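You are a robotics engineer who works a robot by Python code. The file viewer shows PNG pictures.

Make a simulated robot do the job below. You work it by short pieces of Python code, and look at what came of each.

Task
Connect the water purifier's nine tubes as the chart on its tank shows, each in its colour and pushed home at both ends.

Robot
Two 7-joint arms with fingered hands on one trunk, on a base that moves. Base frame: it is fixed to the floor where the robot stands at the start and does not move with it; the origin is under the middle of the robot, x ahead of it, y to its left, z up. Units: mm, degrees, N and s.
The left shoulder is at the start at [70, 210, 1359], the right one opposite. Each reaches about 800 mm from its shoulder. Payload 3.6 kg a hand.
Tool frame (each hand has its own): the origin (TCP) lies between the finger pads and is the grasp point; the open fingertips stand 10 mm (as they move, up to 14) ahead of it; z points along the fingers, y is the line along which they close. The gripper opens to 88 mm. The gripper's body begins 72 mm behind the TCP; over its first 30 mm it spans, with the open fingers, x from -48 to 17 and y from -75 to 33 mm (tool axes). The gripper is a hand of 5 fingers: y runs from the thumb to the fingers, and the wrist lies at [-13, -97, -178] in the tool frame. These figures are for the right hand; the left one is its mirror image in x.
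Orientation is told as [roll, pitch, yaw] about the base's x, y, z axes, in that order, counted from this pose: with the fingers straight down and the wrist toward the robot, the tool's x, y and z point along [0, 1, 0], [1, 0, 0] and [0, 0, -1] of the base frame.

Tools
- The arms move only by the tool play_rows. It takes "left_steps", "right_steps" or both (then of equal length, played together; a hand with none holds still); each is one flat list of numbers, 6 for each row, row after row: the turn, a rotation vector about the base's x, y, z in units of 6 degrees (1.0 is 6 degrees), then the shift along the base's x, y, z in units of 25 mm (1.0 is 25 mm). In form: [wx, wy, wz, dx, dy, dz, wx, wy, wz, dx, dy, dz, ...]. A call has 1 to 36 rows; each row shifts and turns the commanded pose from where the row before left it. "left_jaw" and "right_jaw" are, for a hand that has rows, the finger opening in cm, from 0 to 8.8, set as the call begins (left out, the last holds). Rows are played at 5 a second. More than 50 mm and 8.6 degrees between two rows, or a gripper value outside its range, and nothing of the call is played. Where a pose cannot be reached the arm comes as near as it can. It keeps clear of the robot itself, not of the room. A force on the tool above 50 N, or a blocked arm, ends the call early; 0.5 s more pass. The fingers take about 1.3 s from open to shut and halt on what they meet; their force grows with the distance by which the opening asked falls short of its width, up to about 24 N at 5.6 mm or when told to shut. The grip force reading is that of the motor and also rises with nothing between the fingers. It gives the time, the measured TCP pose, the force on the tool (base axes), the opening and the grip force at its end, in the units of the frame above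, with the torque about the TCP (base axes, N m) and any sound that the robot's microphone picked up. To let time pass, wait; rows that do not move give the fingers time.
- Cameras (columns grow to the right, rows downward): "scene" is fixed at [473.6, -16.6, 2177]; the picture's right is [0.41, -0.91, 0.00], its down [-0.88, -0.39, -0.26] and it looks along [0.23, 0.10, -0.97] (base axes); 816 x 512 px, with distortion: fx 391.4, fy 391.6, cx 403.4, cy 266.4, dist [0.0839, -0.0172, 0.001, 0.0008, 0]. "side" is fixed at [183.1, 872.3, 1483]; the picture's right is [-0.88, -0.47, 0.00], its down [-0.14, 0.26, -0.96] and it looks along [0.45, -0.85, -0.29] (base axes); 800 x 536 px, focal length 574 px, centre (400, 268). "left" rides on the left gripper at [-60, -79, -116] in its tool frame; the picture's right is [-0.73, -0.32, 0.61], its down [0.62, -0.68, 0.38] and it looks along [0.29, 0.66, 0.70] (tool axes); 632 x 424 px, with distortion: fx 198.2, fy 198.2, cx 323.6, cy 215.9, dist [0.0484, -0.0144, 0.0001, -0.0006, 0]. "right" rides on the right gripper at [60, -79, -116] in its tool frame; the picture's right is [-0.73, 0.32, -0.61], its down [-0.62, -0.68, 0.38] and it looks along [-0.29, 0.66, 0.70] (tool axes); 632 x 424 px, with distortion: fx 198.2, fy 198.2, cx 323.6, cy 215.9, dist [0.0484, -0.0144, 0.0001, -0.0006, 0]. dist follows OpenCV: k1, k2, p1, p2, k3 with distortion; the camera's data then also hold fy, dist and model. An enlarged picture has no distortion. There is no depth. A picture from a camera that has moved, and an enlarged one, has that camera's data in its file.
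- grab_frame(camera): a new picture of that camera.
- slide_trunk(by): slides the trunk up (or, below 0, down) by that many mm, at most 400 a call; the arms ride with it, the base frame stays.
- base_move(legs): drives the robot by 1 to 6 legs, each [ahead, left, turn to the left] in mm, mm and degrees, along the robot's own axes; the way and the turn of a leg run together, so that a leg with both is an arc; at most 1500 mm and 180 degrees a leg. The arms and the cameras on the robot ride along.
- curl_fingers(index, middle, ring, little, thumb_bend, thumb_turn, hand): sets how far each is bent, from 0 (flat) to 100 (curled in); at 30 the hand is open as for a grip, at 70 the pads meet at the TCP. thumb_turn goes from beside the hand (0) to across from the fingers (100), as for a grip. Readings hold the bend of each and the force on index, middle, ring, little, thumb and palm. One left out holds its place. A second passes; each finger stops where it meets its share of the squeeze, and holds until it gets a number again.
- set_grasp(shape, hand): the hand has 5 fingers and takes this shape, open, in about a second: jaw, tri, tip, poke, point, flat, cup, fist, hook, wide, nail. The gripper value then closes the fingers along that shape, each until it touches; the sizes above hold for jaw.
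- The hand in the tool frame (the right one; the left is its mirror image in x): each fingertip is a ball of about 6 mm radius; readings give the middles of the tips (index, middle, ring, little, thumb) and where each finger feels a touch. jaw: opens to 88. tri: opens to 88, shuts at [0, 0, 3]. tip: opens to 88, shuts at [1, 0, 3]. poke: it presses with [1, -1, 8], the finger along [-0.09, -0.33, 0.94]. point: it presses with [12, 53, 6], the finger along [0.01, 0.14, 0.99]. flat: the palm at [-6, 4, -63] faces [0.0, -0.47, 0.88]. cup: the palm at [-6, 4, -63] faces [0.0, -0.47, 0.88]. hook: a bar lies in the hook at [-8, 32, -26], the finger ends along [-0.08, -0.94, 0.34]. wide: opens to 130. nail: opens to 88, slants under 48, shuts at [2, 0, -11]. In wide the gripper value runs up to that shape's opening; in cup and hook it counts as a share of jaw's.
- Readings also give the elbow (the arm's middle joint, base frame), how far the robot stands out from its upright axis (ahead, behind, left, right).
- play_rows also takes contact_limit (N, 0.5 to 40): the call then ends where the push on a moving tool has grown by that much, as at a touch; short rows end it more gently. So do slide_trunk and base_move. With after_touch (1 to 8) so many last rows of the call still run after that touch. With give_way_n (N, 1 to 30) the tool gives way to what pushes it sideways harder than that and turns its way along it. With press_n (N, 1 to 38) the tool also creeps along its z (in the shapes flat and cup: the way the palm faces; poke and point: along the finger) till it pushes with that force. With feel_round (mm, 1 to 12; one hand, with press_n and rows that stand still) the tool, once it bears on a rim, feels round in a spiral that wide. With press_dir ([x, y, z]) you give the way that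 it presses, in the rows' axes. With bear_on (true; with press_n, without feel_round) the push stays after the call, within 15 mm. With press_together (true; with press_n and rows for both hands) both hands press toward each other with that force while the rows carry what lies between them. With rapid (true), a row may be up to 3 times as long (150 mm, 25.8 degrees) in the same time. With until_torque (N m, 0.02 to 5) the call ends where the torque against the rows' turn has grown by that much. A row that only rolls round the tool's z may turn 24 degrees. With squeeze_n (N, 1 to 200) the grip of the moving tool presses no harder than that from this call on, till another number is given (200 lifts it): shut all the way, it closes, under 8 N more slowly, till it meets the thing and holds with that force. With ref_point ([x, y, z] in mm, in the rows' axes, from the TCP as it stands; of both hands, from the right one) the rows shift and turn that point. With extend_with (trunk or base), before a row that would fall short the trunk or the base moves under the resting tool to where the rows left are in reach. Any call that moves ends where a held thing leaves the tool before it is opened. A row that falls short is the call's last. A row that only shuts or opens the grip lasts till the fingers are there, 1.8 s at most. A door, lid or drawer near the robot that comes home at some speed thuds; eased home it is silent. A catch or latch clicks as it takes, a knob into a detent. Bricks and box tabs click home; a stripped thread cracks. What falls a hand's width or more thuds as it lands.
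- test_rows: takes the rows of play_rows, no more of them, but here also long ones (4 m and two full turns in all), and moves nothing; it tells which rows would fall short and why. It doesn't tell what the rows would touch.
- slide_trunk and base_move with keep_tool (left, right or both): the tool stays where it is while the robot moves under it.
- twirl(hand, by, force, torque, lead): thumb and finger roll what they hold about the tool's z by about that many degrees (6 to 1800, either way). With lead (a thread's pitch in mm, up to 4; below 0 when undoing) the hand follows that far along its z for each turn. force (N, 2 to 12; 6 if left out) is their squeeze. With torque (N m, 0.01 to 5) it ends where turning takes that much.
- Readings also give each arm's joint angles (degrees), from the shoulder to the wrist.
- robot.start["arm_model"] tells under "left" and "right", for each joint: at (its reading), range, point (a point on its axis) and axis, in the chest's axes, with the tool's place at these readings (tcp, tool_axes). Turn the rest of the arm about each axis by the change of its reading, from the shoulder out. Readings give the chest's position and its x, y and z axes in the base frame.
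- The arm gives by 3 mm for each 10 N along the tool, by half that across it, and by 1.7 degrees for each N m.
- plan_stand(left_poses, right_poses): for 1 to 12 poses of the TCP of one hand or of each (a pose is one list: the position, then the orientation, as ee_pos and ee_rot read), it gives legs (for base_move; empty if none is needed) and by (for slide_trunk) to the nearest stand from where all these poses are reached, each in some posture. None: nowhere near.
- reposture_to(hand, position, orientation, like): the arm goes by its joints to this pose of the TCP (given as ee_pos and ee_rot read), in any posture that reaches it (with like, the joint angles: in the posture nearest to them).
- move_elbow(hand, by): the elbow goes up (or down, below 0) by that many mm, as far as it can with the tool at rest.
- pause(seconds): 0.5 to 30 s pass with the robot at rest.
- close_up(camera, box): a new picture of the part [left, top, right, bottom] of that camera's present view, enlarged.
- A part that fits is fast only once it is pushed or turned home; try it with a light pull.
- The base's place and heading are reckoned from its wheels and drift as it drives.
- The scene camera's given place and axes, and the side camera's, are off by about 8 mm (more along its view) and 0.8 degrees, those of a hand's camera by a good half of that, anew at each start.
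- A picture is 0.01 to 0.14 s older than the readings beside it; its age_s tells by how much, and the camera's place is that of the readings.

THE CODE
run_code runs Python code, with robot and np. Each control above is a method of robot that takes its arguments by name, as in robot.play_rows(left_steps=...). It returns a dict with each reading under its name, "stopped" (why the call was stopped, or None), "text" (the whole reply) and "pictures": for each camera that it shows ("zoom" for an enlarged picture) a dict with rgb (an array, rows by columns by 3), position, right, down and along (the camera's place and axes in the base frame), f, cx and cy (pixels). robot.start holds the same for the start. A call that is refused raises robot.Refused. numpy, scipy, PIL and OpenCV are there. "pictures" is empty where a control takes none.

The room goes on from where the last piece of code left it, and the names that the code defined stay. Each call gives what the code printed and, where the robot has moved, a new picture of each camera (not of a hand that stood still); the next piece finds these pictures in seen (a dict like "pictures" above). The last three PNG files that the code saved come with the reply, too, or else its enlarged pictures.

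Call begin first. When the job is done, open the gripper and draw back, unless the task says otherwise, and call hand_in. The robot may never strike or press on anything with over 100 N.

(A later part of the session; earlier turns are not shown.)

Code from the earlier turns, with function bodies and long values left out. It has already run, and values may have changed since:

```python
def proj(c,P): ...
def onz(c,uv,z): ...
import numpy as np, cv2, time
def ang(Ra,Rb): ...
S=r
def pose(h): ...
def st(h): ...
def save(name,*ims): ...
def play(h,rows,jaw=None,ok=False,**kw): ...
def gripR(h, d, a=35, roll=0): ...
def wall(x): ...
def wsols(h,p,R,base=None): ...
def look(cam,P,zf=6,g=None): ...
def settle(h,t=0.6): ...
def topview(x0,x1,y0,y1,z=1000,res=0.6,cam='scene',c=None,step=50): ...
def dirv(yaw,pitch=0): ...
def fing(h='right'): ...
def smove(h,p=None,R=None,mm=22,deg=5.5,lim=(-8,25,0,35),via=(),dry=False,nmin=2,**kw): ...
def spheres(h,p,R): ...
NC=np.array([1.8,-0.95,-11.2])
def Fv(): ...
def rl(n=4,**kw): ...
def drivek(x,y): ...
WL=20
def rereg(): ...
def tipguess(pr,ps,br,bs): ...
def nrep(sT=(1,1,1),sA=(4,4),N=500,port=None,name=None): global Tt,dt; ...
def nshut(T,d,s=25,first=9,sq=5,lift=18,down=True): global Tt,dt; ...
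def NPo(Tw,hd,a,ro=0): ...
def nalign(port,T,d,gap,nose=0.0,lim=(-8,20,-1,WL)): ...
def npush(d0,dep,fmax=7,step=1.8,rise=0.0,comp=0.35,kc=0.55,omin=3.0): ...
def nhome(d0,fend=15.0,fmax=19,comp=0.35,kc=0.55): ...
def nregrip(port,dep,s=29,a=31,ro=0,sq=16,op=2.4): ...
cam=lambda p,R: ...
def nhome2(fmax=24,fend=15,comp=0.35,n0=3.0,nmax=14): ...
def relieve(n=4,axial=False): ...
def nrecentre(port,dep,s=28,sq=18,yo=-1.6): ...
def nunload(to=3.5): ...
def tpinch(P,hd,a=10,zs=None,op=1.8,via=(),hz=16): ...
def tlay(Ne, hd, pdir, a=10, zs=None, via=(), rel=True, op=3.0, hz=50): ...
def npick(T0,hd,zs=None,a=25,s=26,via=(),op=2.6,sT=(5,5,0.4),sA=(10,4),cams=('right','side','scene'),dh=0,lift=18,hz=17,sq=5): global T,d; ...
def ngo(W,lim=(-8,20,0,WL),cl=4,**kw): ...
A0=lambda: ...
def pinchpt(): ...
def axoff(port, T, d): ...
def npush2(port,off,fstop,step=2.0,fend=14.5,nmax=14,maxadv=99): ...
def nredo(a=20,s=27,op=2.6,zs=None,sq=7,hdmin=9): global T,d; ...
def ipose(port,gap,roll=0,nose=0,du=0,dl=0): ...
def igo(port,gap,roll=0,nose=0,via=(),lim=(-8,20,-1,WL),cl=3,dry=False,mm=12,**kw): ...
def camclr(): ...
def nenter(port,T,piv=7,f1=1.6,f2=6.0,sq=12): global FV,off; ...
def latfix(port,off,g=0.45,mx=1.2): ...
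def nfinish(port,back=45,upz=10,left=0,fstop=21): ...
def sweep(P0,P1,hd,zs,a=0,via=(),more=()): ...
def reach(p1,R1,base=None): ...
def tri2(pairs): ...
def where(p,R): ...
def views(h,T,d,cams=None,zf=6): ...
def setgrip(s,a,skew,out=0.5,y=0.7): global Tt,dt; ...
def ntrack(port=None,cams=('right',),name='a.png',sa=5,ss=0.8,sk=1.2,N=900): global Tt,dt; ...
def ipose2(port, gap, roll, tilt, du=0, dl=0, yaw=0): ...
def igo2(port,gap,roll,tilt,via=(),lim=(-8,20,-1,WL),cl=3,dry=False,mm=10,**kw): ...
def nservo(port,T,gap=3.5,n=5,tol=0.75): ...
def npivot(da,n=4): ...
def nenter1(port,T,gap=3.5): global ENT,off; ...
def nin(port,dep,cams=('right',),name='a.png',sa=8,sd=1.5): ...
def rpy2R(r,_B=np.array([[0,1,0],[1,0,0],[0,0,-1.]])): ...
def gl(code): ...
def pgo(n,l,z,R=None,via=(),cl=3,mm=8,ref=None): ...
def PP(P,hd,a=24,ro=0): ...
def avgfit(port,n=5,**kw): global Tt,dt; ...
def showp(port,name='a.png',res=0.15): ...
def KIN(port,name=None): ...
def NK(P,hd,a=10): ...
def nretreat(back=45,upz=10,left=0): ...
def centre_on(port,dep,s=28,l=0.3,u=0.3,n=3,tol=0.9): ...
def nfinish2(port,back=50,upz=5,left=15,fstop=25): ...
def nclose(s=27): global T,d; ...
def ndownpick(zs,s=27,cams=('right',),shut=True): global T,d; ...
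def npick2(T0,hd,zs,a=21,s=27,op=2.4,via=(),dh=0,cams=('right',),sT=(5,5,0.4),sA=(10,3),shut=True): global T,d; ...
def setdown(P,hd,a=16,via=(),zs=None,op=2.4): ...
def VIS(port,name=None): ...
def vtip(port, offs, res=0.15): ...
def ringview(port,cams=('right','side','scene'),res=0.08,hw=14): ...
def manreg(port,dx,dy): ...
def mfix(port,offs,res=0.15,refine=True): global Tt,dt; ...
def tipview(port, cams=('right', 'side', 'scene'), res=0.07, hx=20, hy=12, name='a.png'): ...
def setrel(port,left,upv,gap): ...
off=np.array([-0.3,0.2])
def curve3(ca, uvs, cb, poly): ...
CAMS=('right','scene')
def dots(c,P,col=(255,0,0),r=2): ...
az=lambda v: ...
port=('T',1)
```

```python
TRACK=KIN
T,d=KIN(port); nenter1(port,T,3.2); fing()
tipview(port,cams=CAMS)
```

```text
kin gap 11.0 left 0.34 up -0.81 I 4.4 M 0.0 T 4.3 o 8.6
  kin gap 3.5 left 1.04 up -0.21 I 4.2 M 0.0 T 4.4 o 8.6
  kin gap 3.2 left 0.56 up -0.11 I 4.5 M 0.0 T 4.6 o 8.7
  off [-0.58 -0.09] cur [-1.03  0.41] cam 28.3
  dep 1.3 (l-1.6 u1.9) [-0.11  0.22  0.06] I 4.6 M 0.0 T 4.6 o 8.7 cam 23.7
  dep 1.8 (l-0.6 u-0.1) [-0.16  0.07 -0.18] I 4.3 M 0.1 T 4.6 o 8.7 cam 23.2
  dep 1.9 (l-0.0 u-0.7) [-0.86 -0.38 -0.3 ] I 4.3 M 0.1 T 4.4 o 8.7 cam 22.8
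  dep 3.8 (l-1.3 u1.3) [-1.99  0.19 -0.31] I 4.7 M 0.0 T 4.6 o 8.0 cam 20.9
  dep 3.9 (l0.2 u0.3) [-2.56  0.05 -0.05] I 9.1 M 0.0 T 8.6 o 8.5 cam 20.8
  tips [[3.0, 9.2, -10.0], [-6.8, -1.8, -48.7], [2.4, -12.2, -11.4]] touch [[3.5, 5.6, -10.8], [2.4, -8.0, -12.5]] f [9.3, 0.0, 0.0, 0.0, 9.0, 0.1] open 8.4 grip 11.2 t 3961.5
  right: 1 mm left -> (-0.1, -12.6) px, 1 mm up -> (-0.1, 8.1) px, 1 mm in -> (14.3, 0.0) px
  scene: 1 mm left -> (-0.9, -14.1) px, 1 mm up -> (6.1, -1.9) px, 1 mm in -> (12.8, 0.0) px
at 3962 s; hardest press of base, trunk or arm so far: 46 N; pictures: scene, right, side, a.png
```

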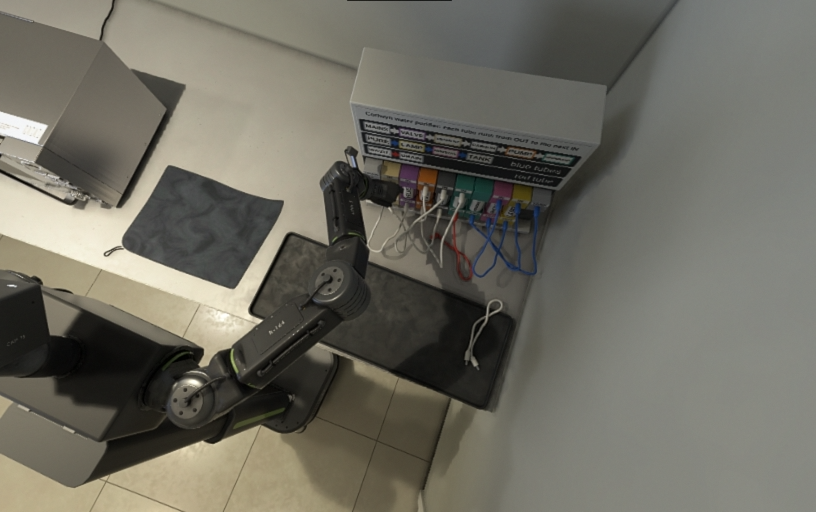

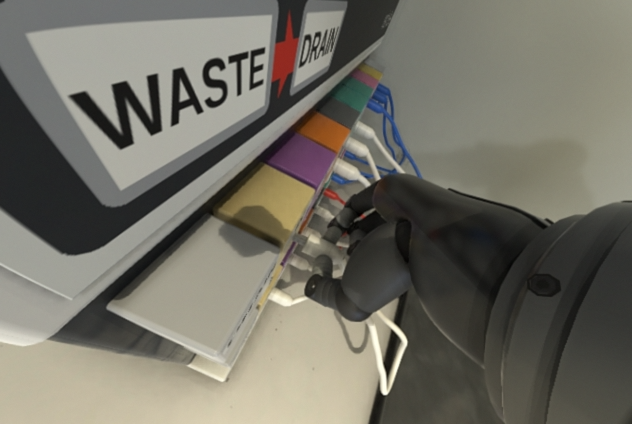

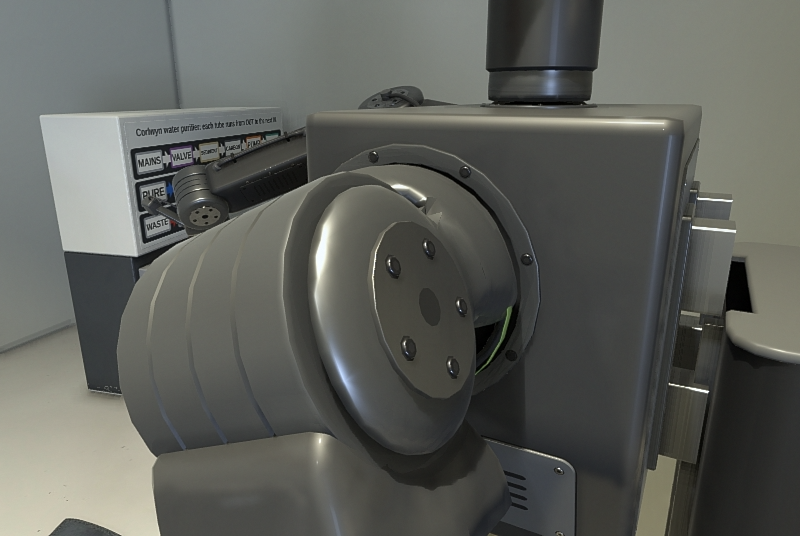

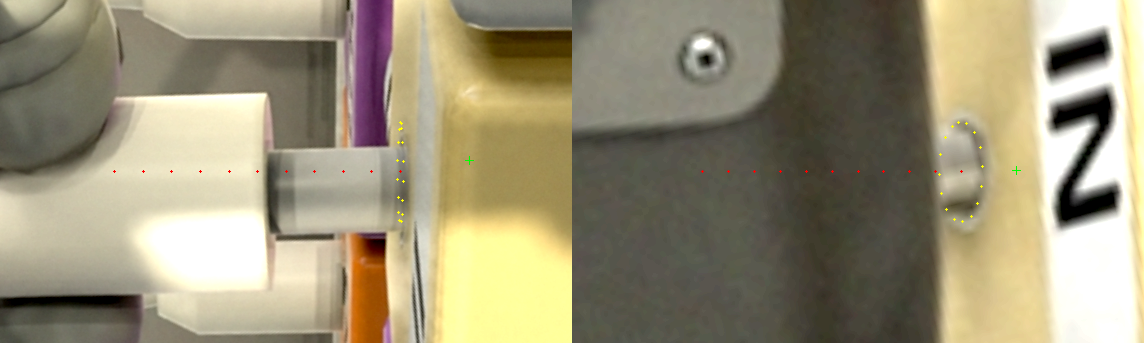

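```python
npivot(4); res=npush2(port,off,6,step=1.6,maxadv=5)
play('right',[[0]*6]*4,squeeze_n=21); fing(); print(Fv())
T,d=nin(port,6)
```

```text
pivot F [-1.31 -0.13 -0.67] I 4.2 M 0.1 T 4.4 o 8.1 [4.2, 0.1, 0.0, 0.0, 4.4, 0.0] tilt 24.1
c1.6 n-25.0 (l-1.8 u0.4) Fn -3.5 Fl -0.0 Fu -0.2 I 8.6 M 0.0 T 8.1 o 8.4
c3.2 n-23.3 (l-0.1 u0.7) Fn -3.3 Fl -0.7 Fu -0.5 I 9.6 M 0.1 T 9.0 o 8.4
c4.8 n-23.0 (l0.0 u0.2) Fn -4.0 Fl -0.4 Fu -0.3 I 9.8 M 0.1 T 9.3 o 8.4
c6.4 n-21.8 (l-0.4 u1.8) Fn -6.0 Fl -0.8 Fu -0.5 I 9.7 M 0.0 T 9.5 o 8.4
force [9.7, 0.0, 0.0, 0.0, 9.5, 0.0]
  tips [[3.7, 7.8, -11.1], [-6.8, -1.8, -48.7], [2.5, -12.3, -11.7]] touch [[3.0, 4.5, -11.4], [2.9, -8.1, -12.2]] f [19.5, 0.0, 0.0, 0.0, 19.9, 0.0] open 8.0 grip 21.4 t 3967.7
[-6.01 -0.42 -0.89]
  depth 7.5 nose left 2.1 up 2.1 | pinch n -20.5 l 0.6 u 1.4 | off [2.41 0.78] [-6.01 -0.42 -0.89]
at 3968 s; hardest press of base, trunk or arm so far: 46 N; pictures: scene, right, side, a.png
```

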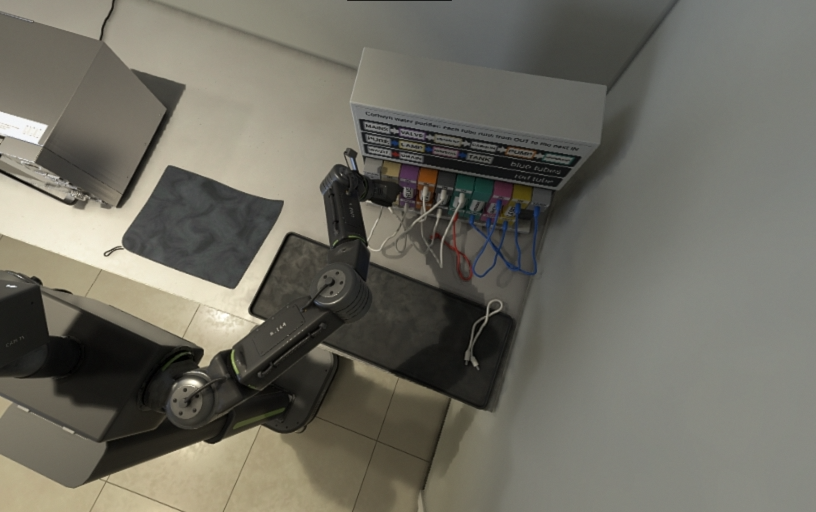

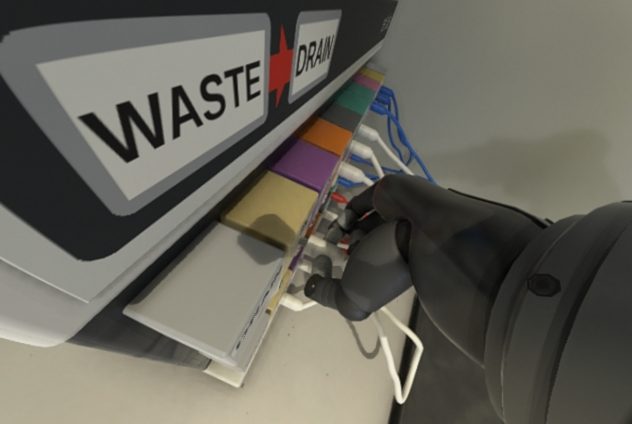

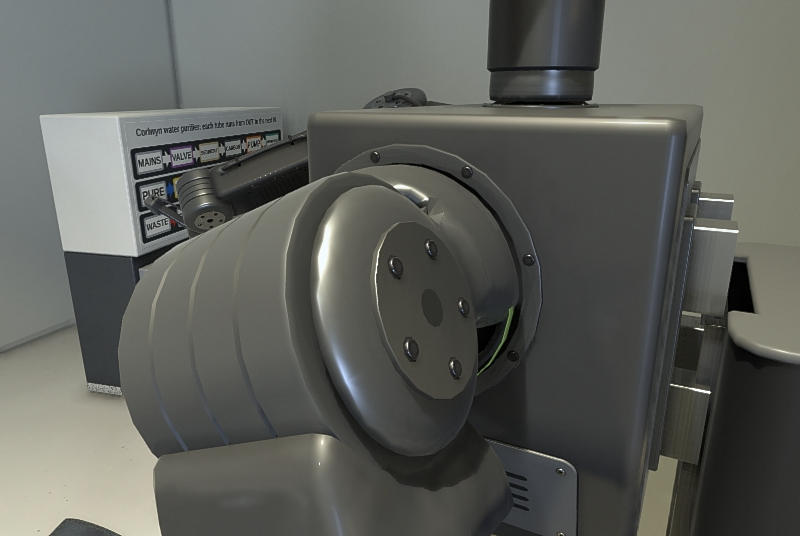

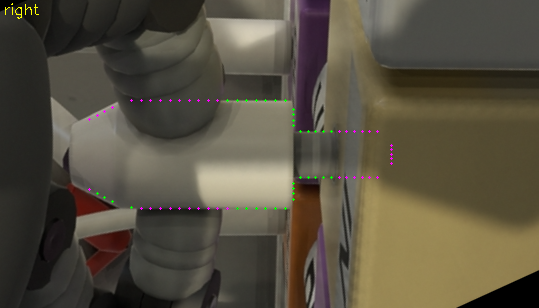

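```python
off=np.array([0.3,0.7])
print(nfinish2(port,back=50,upz=8,left=20))
```

```text
>> heard: snap
c2.0 n-21.3 (l-1.7 u-0.3) Fn -7.4 Fl 0.3 Fu -0.1 I 19.6 M 0.0 T 20.1 o 8.1
c4.0 n-18.4 (l1.1 u-0.9) Fn -9.8 Fl -0.5 Fu -0.1 I 20.4 M 0.0 T 19.5 o 8.4
c6.0 n-18.1 (l-0.3 u-0.6) Fn -11.9 Fl -0.4 Fu -0.5 I 20.4 M 0.0 T 20.1 o 8.4
c8.0 n-13.8 (l-0.2 u1.0) Fn -9.5 Fl -0.5 Fu -1.5 I 20.4 M 0.0 T 20.0 o 8.3 SNAP
c10.0 n-13.3 (l-0.2 u0.8) Fn -12.1 Fl -0.3 Fu -1.8 I 20.2 M 0.0 T 20.3 o 8.3
c12.0 n-12.9 (l1.3 u0.2) Fn -14.7 Fl 0.5 Fu -0.9 I 19.9 M 0.0 T 20.5 o 8.4
home [19.9, 0.0, 0.0, 0.1, 20.5, 0.0]
  unloaded [-2.17 -1.44  0.93]
  tips [[1.8, 15.4, -10.4], [-6.9, -3.0, -40.4], [1.8, -16.4, -11.3]] touch [] f [0.1, 0.0, 0.0, 0.0, 0.0, 0.0] open 19.7 grip 0.0 t 3977.3
reloc [('T0', 0.95), ('B0', 0.97), ('T2', 0.94)] change [-0.6  -1.85 -0.29  0.  ] rms 0.07
fit T [ 923.67  201.02 1188.47] d [ 0.98  0.18 -0.02] yaw 10.6 pitch -1.0 ['right 40/41/73', 'scene 33/39/71']
('T', 1) depth 12.71
home
at 3981 s; hardest press of base, trunk or arm so far: 46 N; pictures: scene, right, side, b.png, a.png
```

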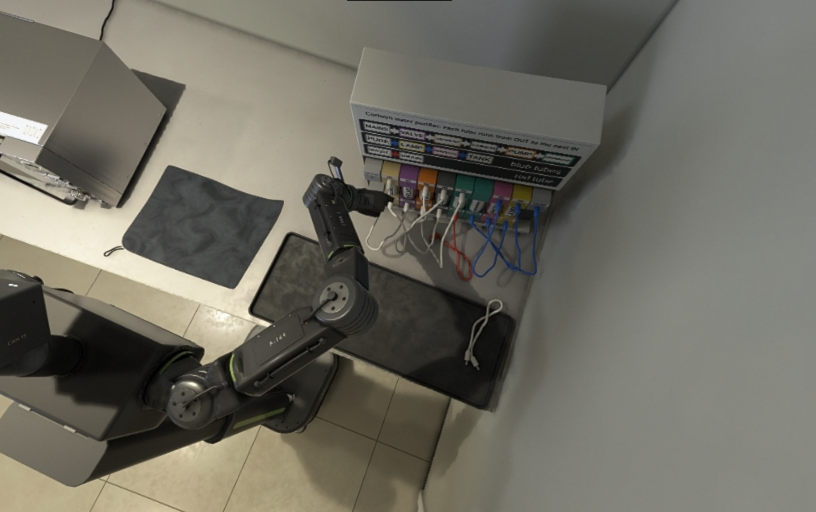

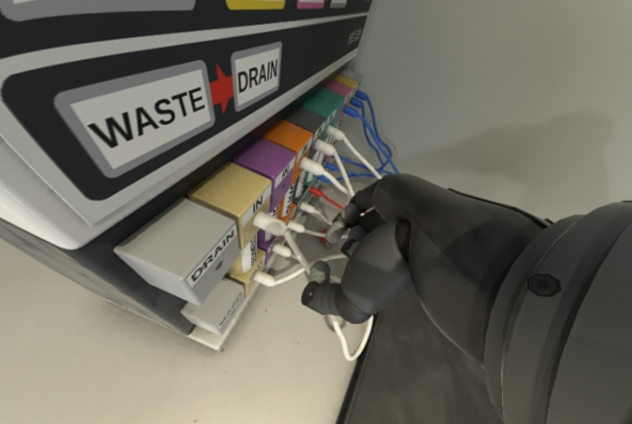

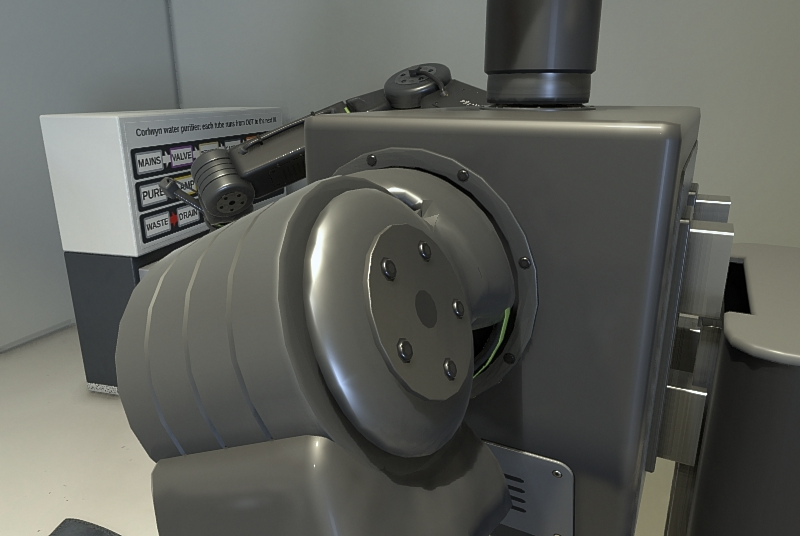

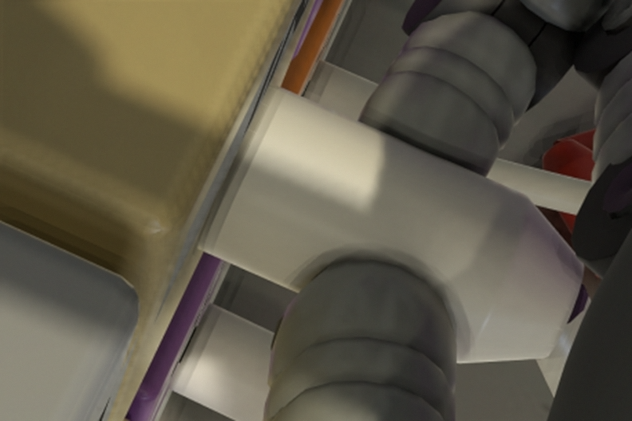

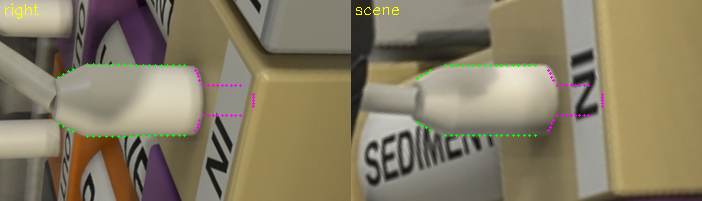

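```python
p,R=pose('right'); smove('right',*NK([680,200,1180],60,12),via=[(p+[-60,5,10],R)],contact_limit=3,ok=True); settle('right',0.5)
save('a.png',topview(500,820,-330,0,z=1000,res=0.45))
save('b.png',topview(700,1000,-200,330,z=996,res=0.5))
```

```text
at 3989 s; hardest press of base, trunk or arm so far: 46 N; pictures: scene, right, side, a.png, b.png
```

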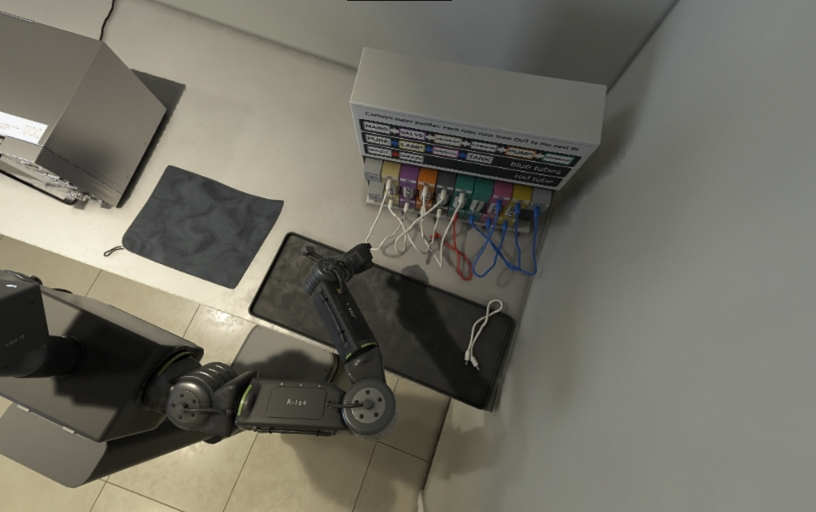

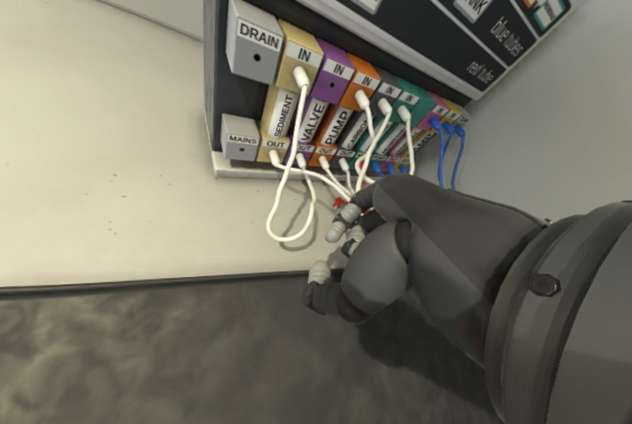

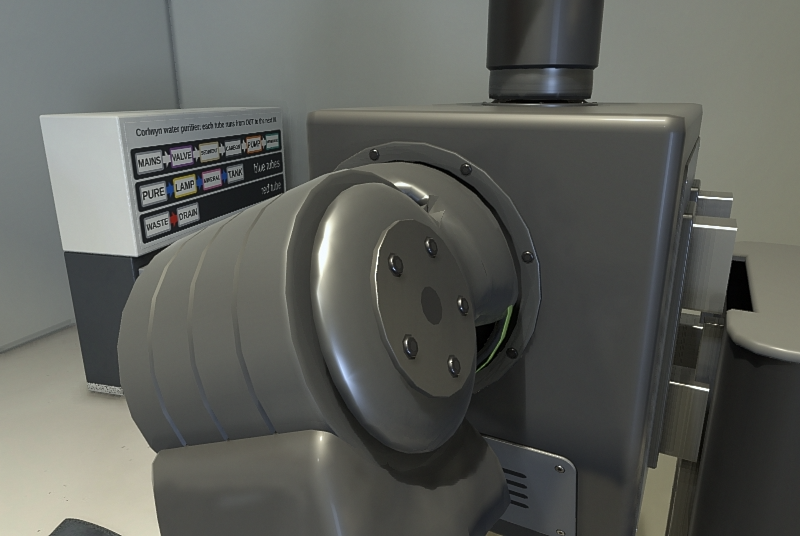

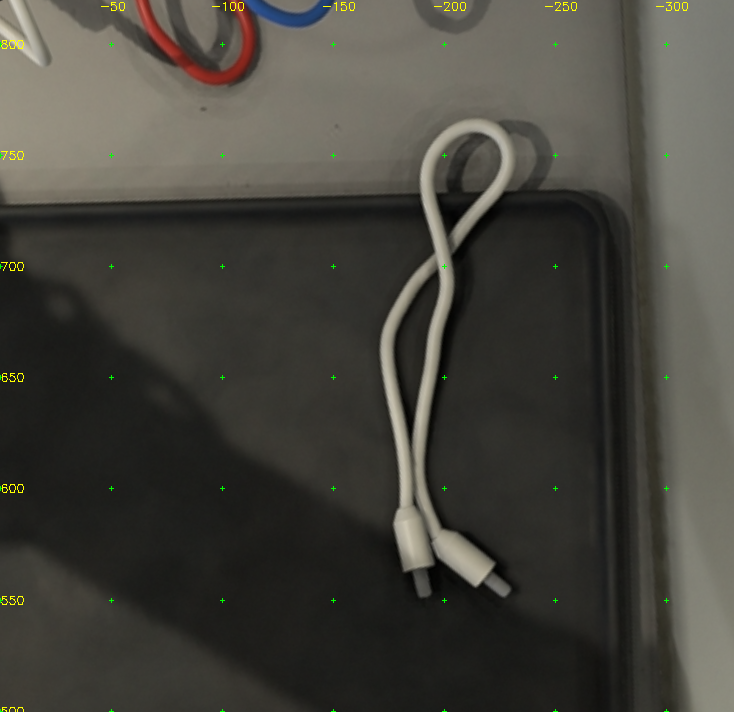

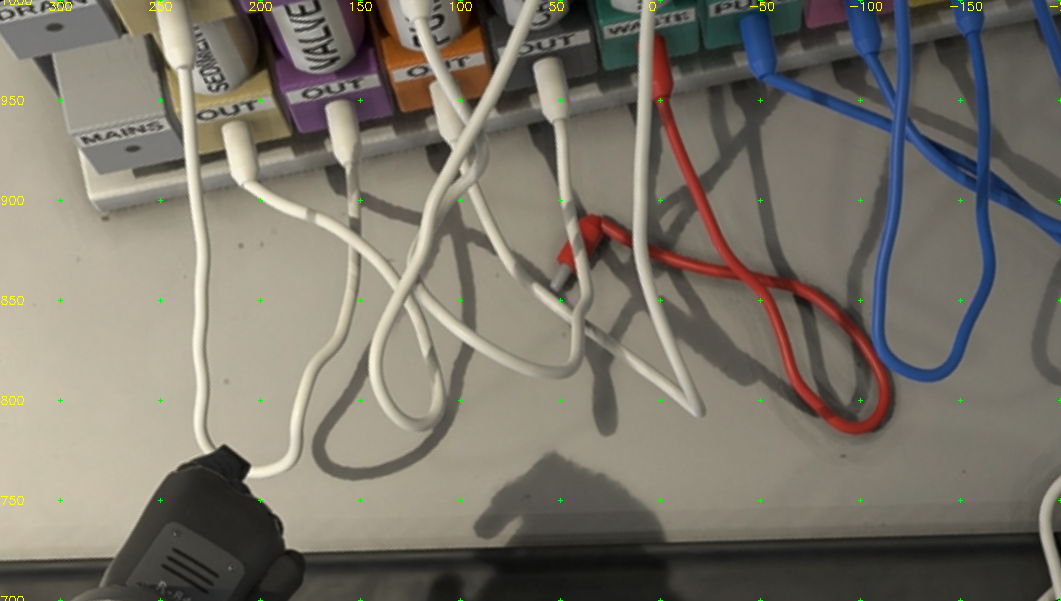

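```python
save('a.png',topview(700,1050,-330,-50,z=1015,res=0.5))
for b in ([200,250,0,1394],[200,180,0,1394],[200,300,0,1394],[150,200,0,1394]):
  for hd,a in ((90,-10),(90,0),(105,-5),(75,-5)):
    p,R=NK([762,-212,1020],hd,a); Q,E,mg,W=wsols('right',p,R,b)
    print(b,hd,a,reach(p,R,b), 'wrist',(p+R@[-13,-97,-178]).round(), 'wall %.0f'%min(c[1]-r-wall(c[0]) for c,r in spheres('right',p,R)))
```

```text
[200, 250, 0, 1394] 90 -10 mg 32 q [24, 53, -26, 77, 42, -49, 7] E [376, -196, 1226] wrist [ 666. -198. 1187.] wall 29
[200, 250, 0, 1394] 90 0 mg 31 q [24, 51, -20, 72, 56, -50, -3] E [377, -192, 1221] wrist [ 666. -227. 1187.] wall 11
[200, 250, 0, 1394] 105 -5 mg 32 q [26, 52, -22, 69, 65, -49, -24] E [382, -194, 1226] wrist [ 669. -237. 1187.] wall 1
[200, 250, 0, 1394] 75 -5 mg 27 q [25, 52, -26, 78, 35, -54, 26] E [379, -193, 1223] wrist [ 669. -187. 1187.] wall 18
[200, 180, 0, 1394] 90 -10 mg 17 q [17, 33, -6, 86, 23, -64, 1] E [375, -196, 1156] wrist [ 666. -198. 1187.] wall 29
[200, 180, 0, 1394] 90 0 mg 16 q [17, 32, 0, 83, 33, -65, -5] E [378, -190, 1153] wrist [ 666. -227. 1187.] wall 11
[200, 180, 0, 1394] 105 -5 mg 17 q [18, 33, 0, 81, 40, -64, -23] E [381, -196, 1158] wrist [ 669. -237. 1187.] wall 1
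[200, 180, 0, 1394] 75 -5 mg 13 q [18, 32, -7, 87, 17, -68, 19] E [379, -191, 1154] wrist [ 669. -187. 1187.] wall 18
[200, 300, 0, 1394] 90 -10 mg 53 q [60, 65, -87, 67, 68, -28, 13] E [406, -177, 1319] wrist [ 666. -198. 1187.] wall 29
[200, 300, 0, 1394] 90 0 mg 54 q [64, 65, -93, 60, 101, -25, -11] E [412, -175, 1323] wrist [ 666. -227. 1187.] wall 11
[200, 300, 0, 1394] 105 -5 mg 51 q [61, 63, -88, 56, 113, -29, -40] E [415, -172, 1317] wrist [ 669. -237. 1187.] wall 1
[200, 300, 0, 1394] 75 -5 mg 50 q [65, 65, -93, 68, 59, -31, 39] E [412, -176, 1325] wrist [ 669. -187. 1187.] wall 18
[150, 200, 0, 1394] 90 -10 mg 26 q [32, 39, -22, 69, 32, -55, 3] E [374, -193, 1198] wrist [ 666. -198. 1187.] wall 29
[150, 200, 0, 1394] 90 0 mg 27 q [32, 39, -20, 65, 45, -54, -2] E [375, -197, 1203] wrist [ 666. -227. 1187.] wall 11
[150, 200, 0, 1394] 105 -5 mg 26 q [33, 38, -17, 62, 51, -55, -25] E [380, -193, 1204] wrist [ 669. -237. 1187.] wall 1
[150, 200, 0, 1394] 75 -5 mg 23 q [33, 39, -26, 70, 27, -58, 24] E [377, -195, 1203] wrist [ 669. -187. 1187.] wall 18
at 3989 s; hardest press of base, trunk or arm so far: 46 N; pictures: a.png
```

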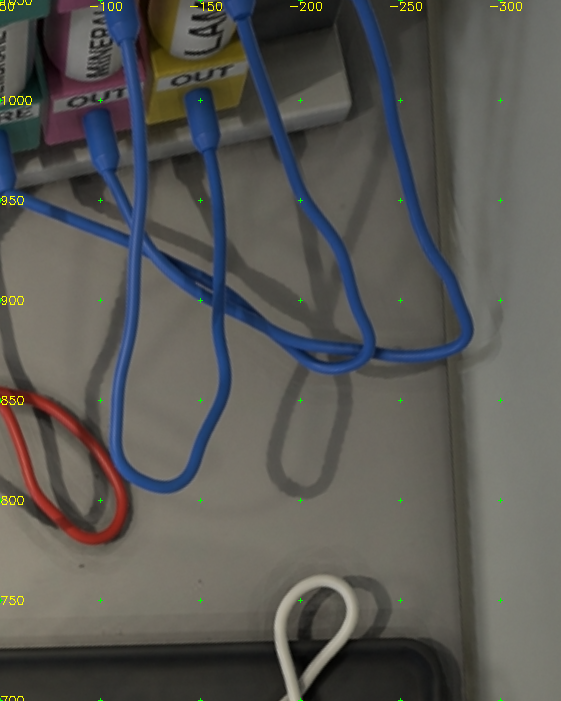

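```python
smove('right',*NK([660,20,1150],88,0),contact_limit=3)
drivek(205,330); rereg()
p,R=NK([755,-208,1065],88,-9)
smove('right',p,R,via=[NK([680,-150,1120],88,-8),NK([715,-205,1090],88,-9)],contact_limit=3,mm=15); settle('right',0.5); st('right')
c1=look('right',[745,-210,1015],4); c3=look('side',[745,-210,1015],8); save('a.png',c1,c3)
```

```text
base [207.5, 334.2, -1.1]
right t 4002.3 p [659.7, 20.8, 1139.4] rot [-0.3, -0.3, -1.5] F [0.0, 0.0, 0.0] M [0.0, 0.03, 0.04] open 19.5 grip 0.1 
   q [103.0, 78.1, -121.2, 127.3, 45.1, -53.7, 66.5] elbow [356.8, -177.0, 1403.4]
reloc: too few holes 1
reloc [('B0', 0.93)] change [-0.36  3.42  1.03  0.  ] rms 0.00
  off target by 4.6 mm 0.3 deg [ 3.97 -0.74 -2.12]
right t 4015.4 p [759.9, -212.3, 1052.1] rot [-8.8, 0.0, -2.2] F [-0.7, -0.7, -0.7] M [0.0, 0.01, -0.04] open 19.5 grip 0.0 
   q [89.0, 67.0, -122.8, 69.9, 82.7, -22.2, 13.5] elbow [411.0, -154.5, 1378.4]
at 4015 s; hardest press of base, trunk or arm so far: 46 N; pictures: scene, right, left, side, a.png
```

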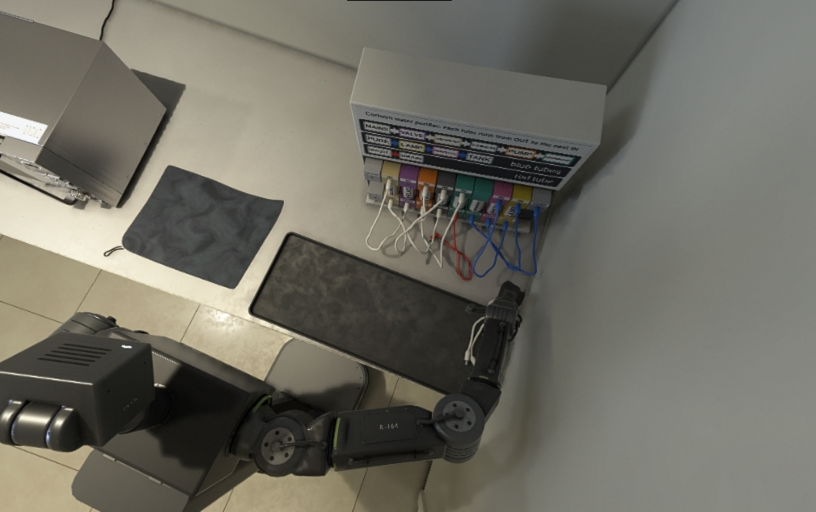

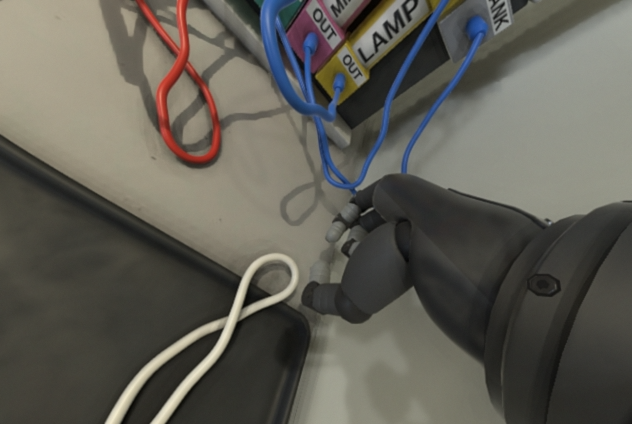

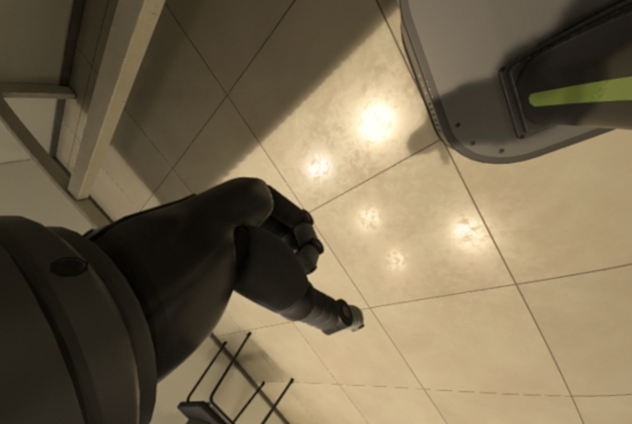

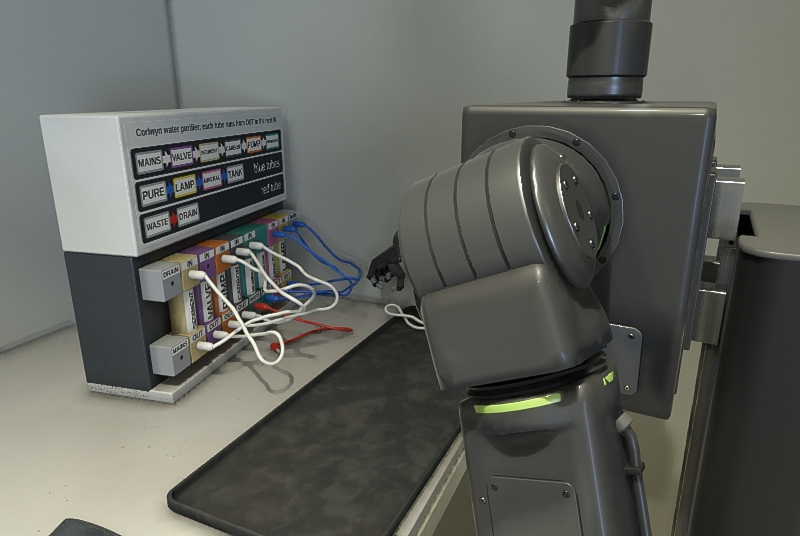

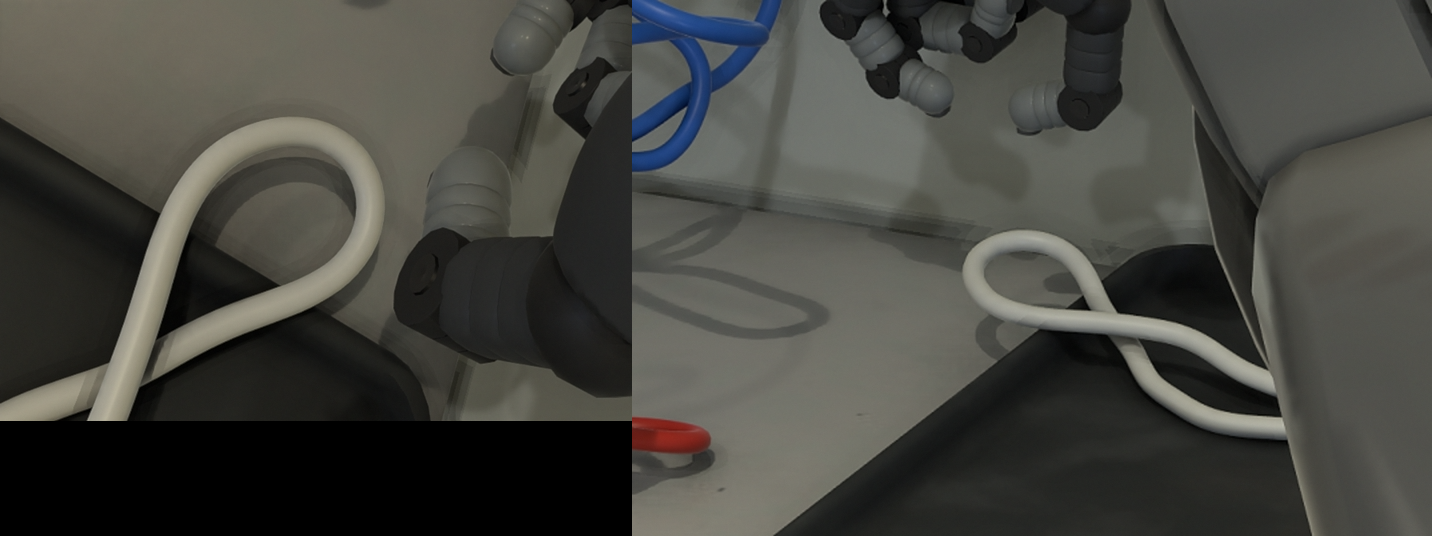

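```python
p,R=pose('right'); ft=np.array(S['right_fingertips']); uv=proj(c3,[p+R@ft[0],p+R@ft[4]]); print(uv,'seen ~ (299,94) (402,108)')
poly=np.array([(480,322),(420,320),(385,312),(355,295),(340,272),(345,252),(370,240),(405,240),(435,252),(455,280),(475,310)],float)
shift=(uv.mean(0)-np.array([350.5,101])); print(shift)
A=curve3(c1,[(168,240),(190,190),(225,155),(270,135),(310,135),(345,155),(368,190),(365,235),(335,280)],c3,poly+shift)
for z in (1015,1020,1025): print(z,onz(c1,(325,140),z))
```

```text
[[298.69  95.55]
 [396.5  110.44]] seen ~ (299,94) (402,108)
[-2.91  2.  ]
(168, 240) [ 727.34 -187.93 1010.1 ] 0.5
(190, 190) [ 736.53 -186.21 1011.25] 0.4
(225, 155) [ 745.15 -188.07 1012.97] 0.3
(270, 135) [ 746.79 -187.76 1028.17] 0.4
(310, 135) [ 759.43 -202.53 1012.86] 0.1
(345, 155) [ 757.14 -208.55 1019.78] 0.2
(368, 190) [ 754.48 -217.82 1018.81] 0.1
(365, 235) [ 760.62 -243.03  985.49] 0.1
(335, 280) [ 737.34 -223.17 1012.34] 0.3
1015 [ 759.53 -205.2  1015.  ]
1020 [ 756.94 -202.63 1020.  ]
1025 [ 754.35 -200.05 1025.  ]
at 4015 s; hardest press of base, trunk or arm so far: 46 N; pictures: none, as the robot has not moved
```

```python
def NR(P,hd,a=10,ro=0):
    R=gripR('right',dirv(hd),a,ro); return np.array(P,float)-R@NC,R
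print(ang(NR([0,0,0],88,-9,0)[1],NK([0,0,0],88,-9)[1]))
p,R=NR([759,-205,1030],90,-7,12); smove('right',p,R,mm=9,contact_limit=2.5,ok=True); settle('right',0.5)
e=np.array([759,-205,1016.5])-(pose('right')[0]+pose('right')[1]@NC); print(e)
play('right',[[0,0,0,*(e/75)]]*3+[[0]*6]*3,contact_limit=2,ok=True); print(pose('right')[0]+pose('right')[1]@NC,Fv())
a=np.hstack([look('right',[755,-205,1015],5)['rgb'][:424],look('side',[745,-210,1015],8)['rgb'][56:480]]); save('a.png',a)
```

```text
0.0
  off target by 3.6 mm 0.3 deg [-2.06  1.95  2.16]
[  2.11  -1.81 -15.74]
[ 757.99 -206.39 1016.84] [-0.05 -0.06 -0.08]
Traceback (most recent call last):
  File "code678", line 7, in <module>
    a=np.hstack([look('right',[755,-205,1015],5)['rgb'][:424],look('side',[745,-210,1015],8)['rgb'][56:480]]); save('a.png',a)
ValueError: all the input array dimensions except for the concatenation axis must match exactly, but along dimension 0, the array at index 0 has size 421 and the array at index 1 has size 424
at 4020 s; hardest press of base, trunk or arm so far: 46 N; pictures: scene, right, side, 9412_zoom.png, 9414_zoom.png
```

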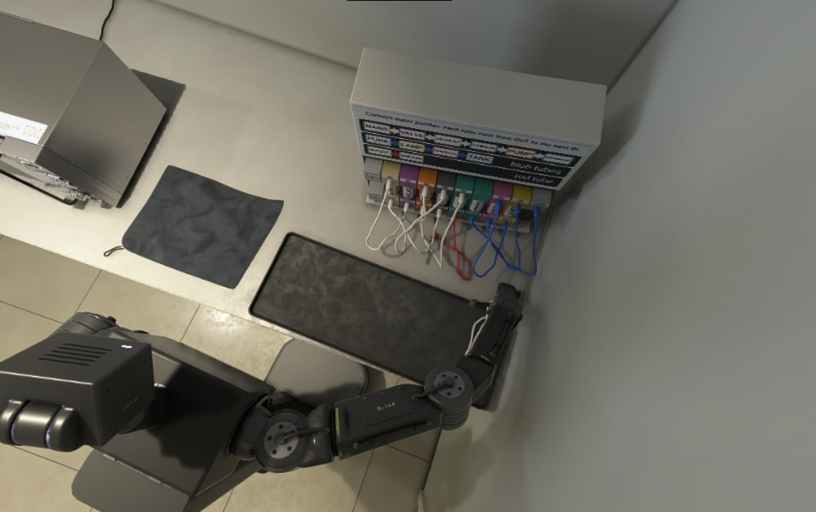

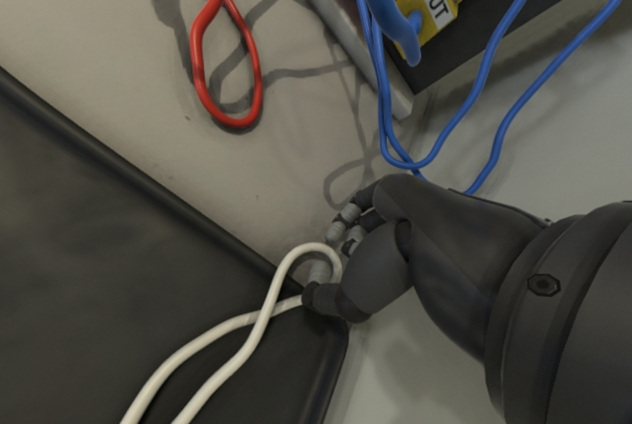

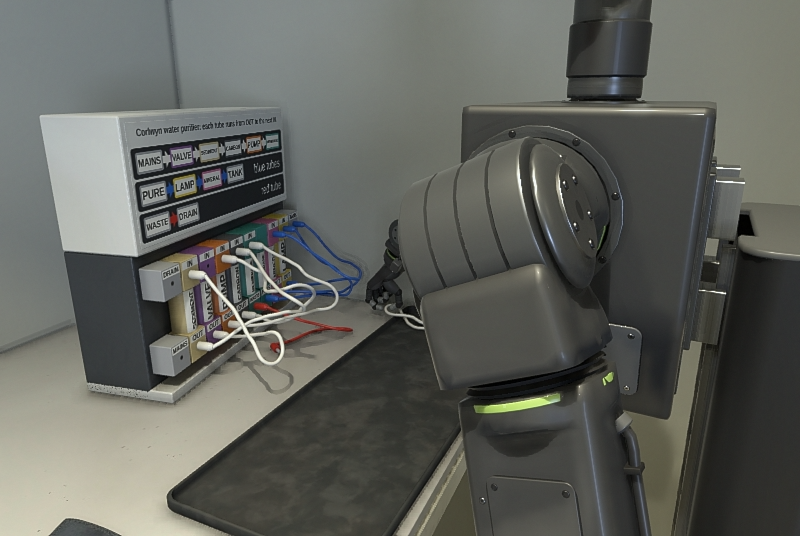

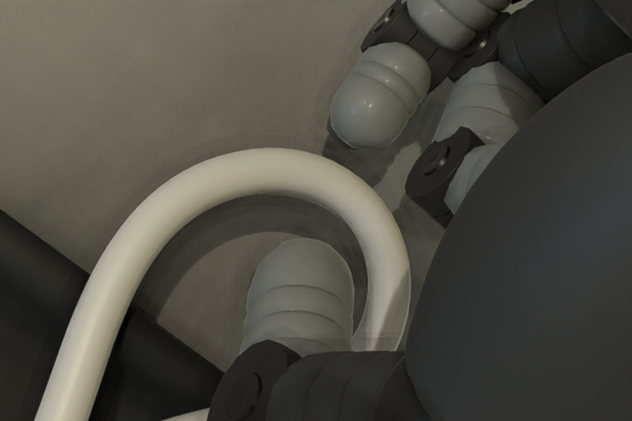

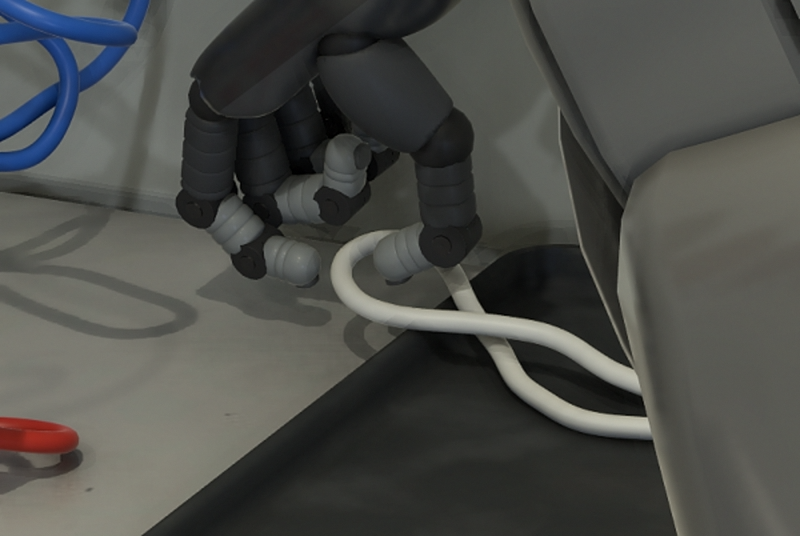

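```python
play('right',[[0]*6]*8,0,squeeze_n=5); fing()
a=look('right',[755,-205,1015],5)['rgb']
K=[NR([757,-205,1045],90,-7,12),NR([735,-200,1095],90,-7,8),NR([690,-190,1150],90,-5,0)]
smove('right',*K[-1],via=K[:-1],mm=10,contact_limit=2.5,ok=True); settle('right',0.5); fing(); print(Fv())
save('a.png',a,look('right',pose('right')[0],3))
```

```text
tips [[2.9, 5.5, -10.1], [-6.2, -2.2, -48.2], [2.3, -10.3, -11.4]] touch [] f [0.2, 0.0, 0.1, 0.1, 0.0, 0.1] open 0.6 grip 5.3 t 4022.6
  tips [[2.9, 5.5, -10.1], [-6.2, -2.2, -48.2], [2.3, -10.3, -11.4]] touch [] f [0.1, 0.0, 0.0, 0.0, 0.0, 0.0] open 0.6 grip 4.7 t 4029.9
[-0.36  0.12  0.08]
at 4030 s; hardest press of base, trunk or arm so far: 46 N; pictures: scene, right, side, a.png
```

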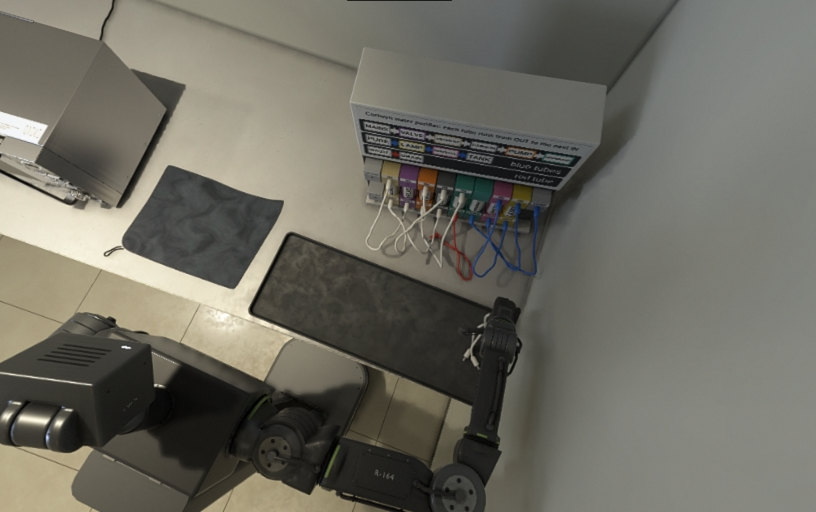

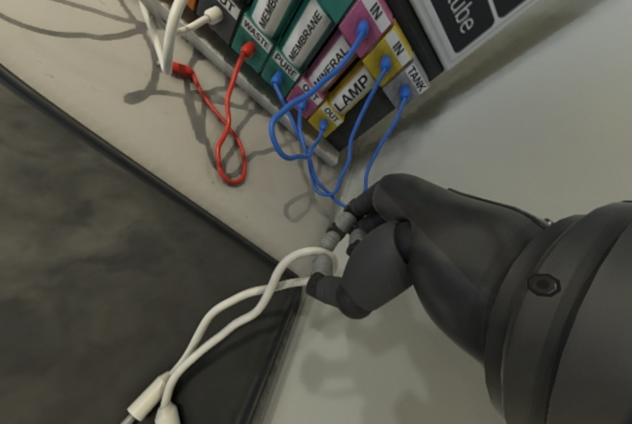

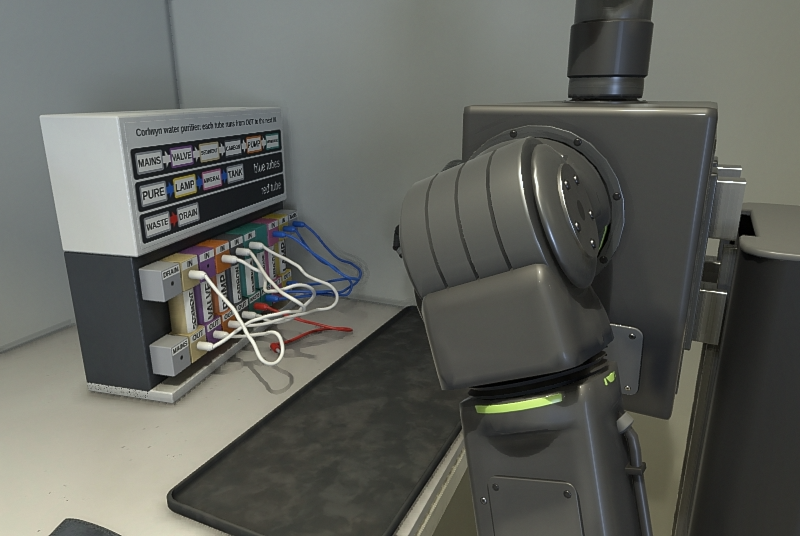

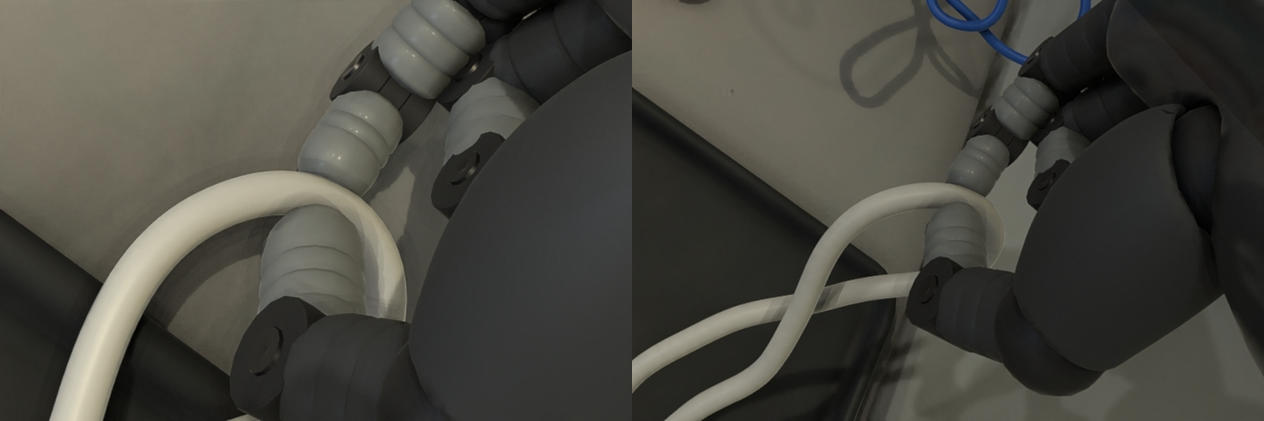

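```python
st('right')
K=[NR([650,-175,1200],90,-3,0),NR([630,-120,1245],95,0,0),NR([625,20,1250],125,0,0)]
print(reach(*K[-1]))
smove('right',*K[-1],via=K[:-1],mm=12,deg=3,contact_limit=2.5,ok=True); settle('right',0.8); fing(); st('right')
save('a.png',look('right',pose('right')[0]+[0,0,-150],2))
```

```text
right t 4029.9 p [690.7, -192.6, 1137.8] rot [-4.6, 0.1, -0.1] F [1.1, -0.2, -0.1] M [0.02, -0.01, -0.01] open 0.6 grip 4.7 
   q [102.7, 87.0, -117.8, 93.6, 78.6, -38.8, 10.2] elbow [313.4, -187.7, 1393.0]
mg 19 q [67, 89, -62, 125, 92, -57, 0] E [301, -191, 1397]
  tips [[2.9, 5.5, -10.1], [-6.2, -2.2, -48.2], [2.3, -10.3, -11.4]] touch [] f [0.0, 0.0, 0.1, 0.0, 0.0, 0.0] open 0.5 grip 5.3 t 4043.2
right t 4043.2 p [627.1, 19.3, 1238.4] rot [-0.2, 0.0, 35.2] F [0.6, -1.1, -0.4] M [0.0, -0.01, -0.03] open 0.5 grip 5.3 
   q [107.8, 89.6, -103.7, 125.4, 92.6, -56.3, -0.5] elbow [296.2, -186.6, 1399.0]
at 4043 s; hardest press of base, trunk or arm so far: 46 N; pictures: scene, right, side, a.png
```

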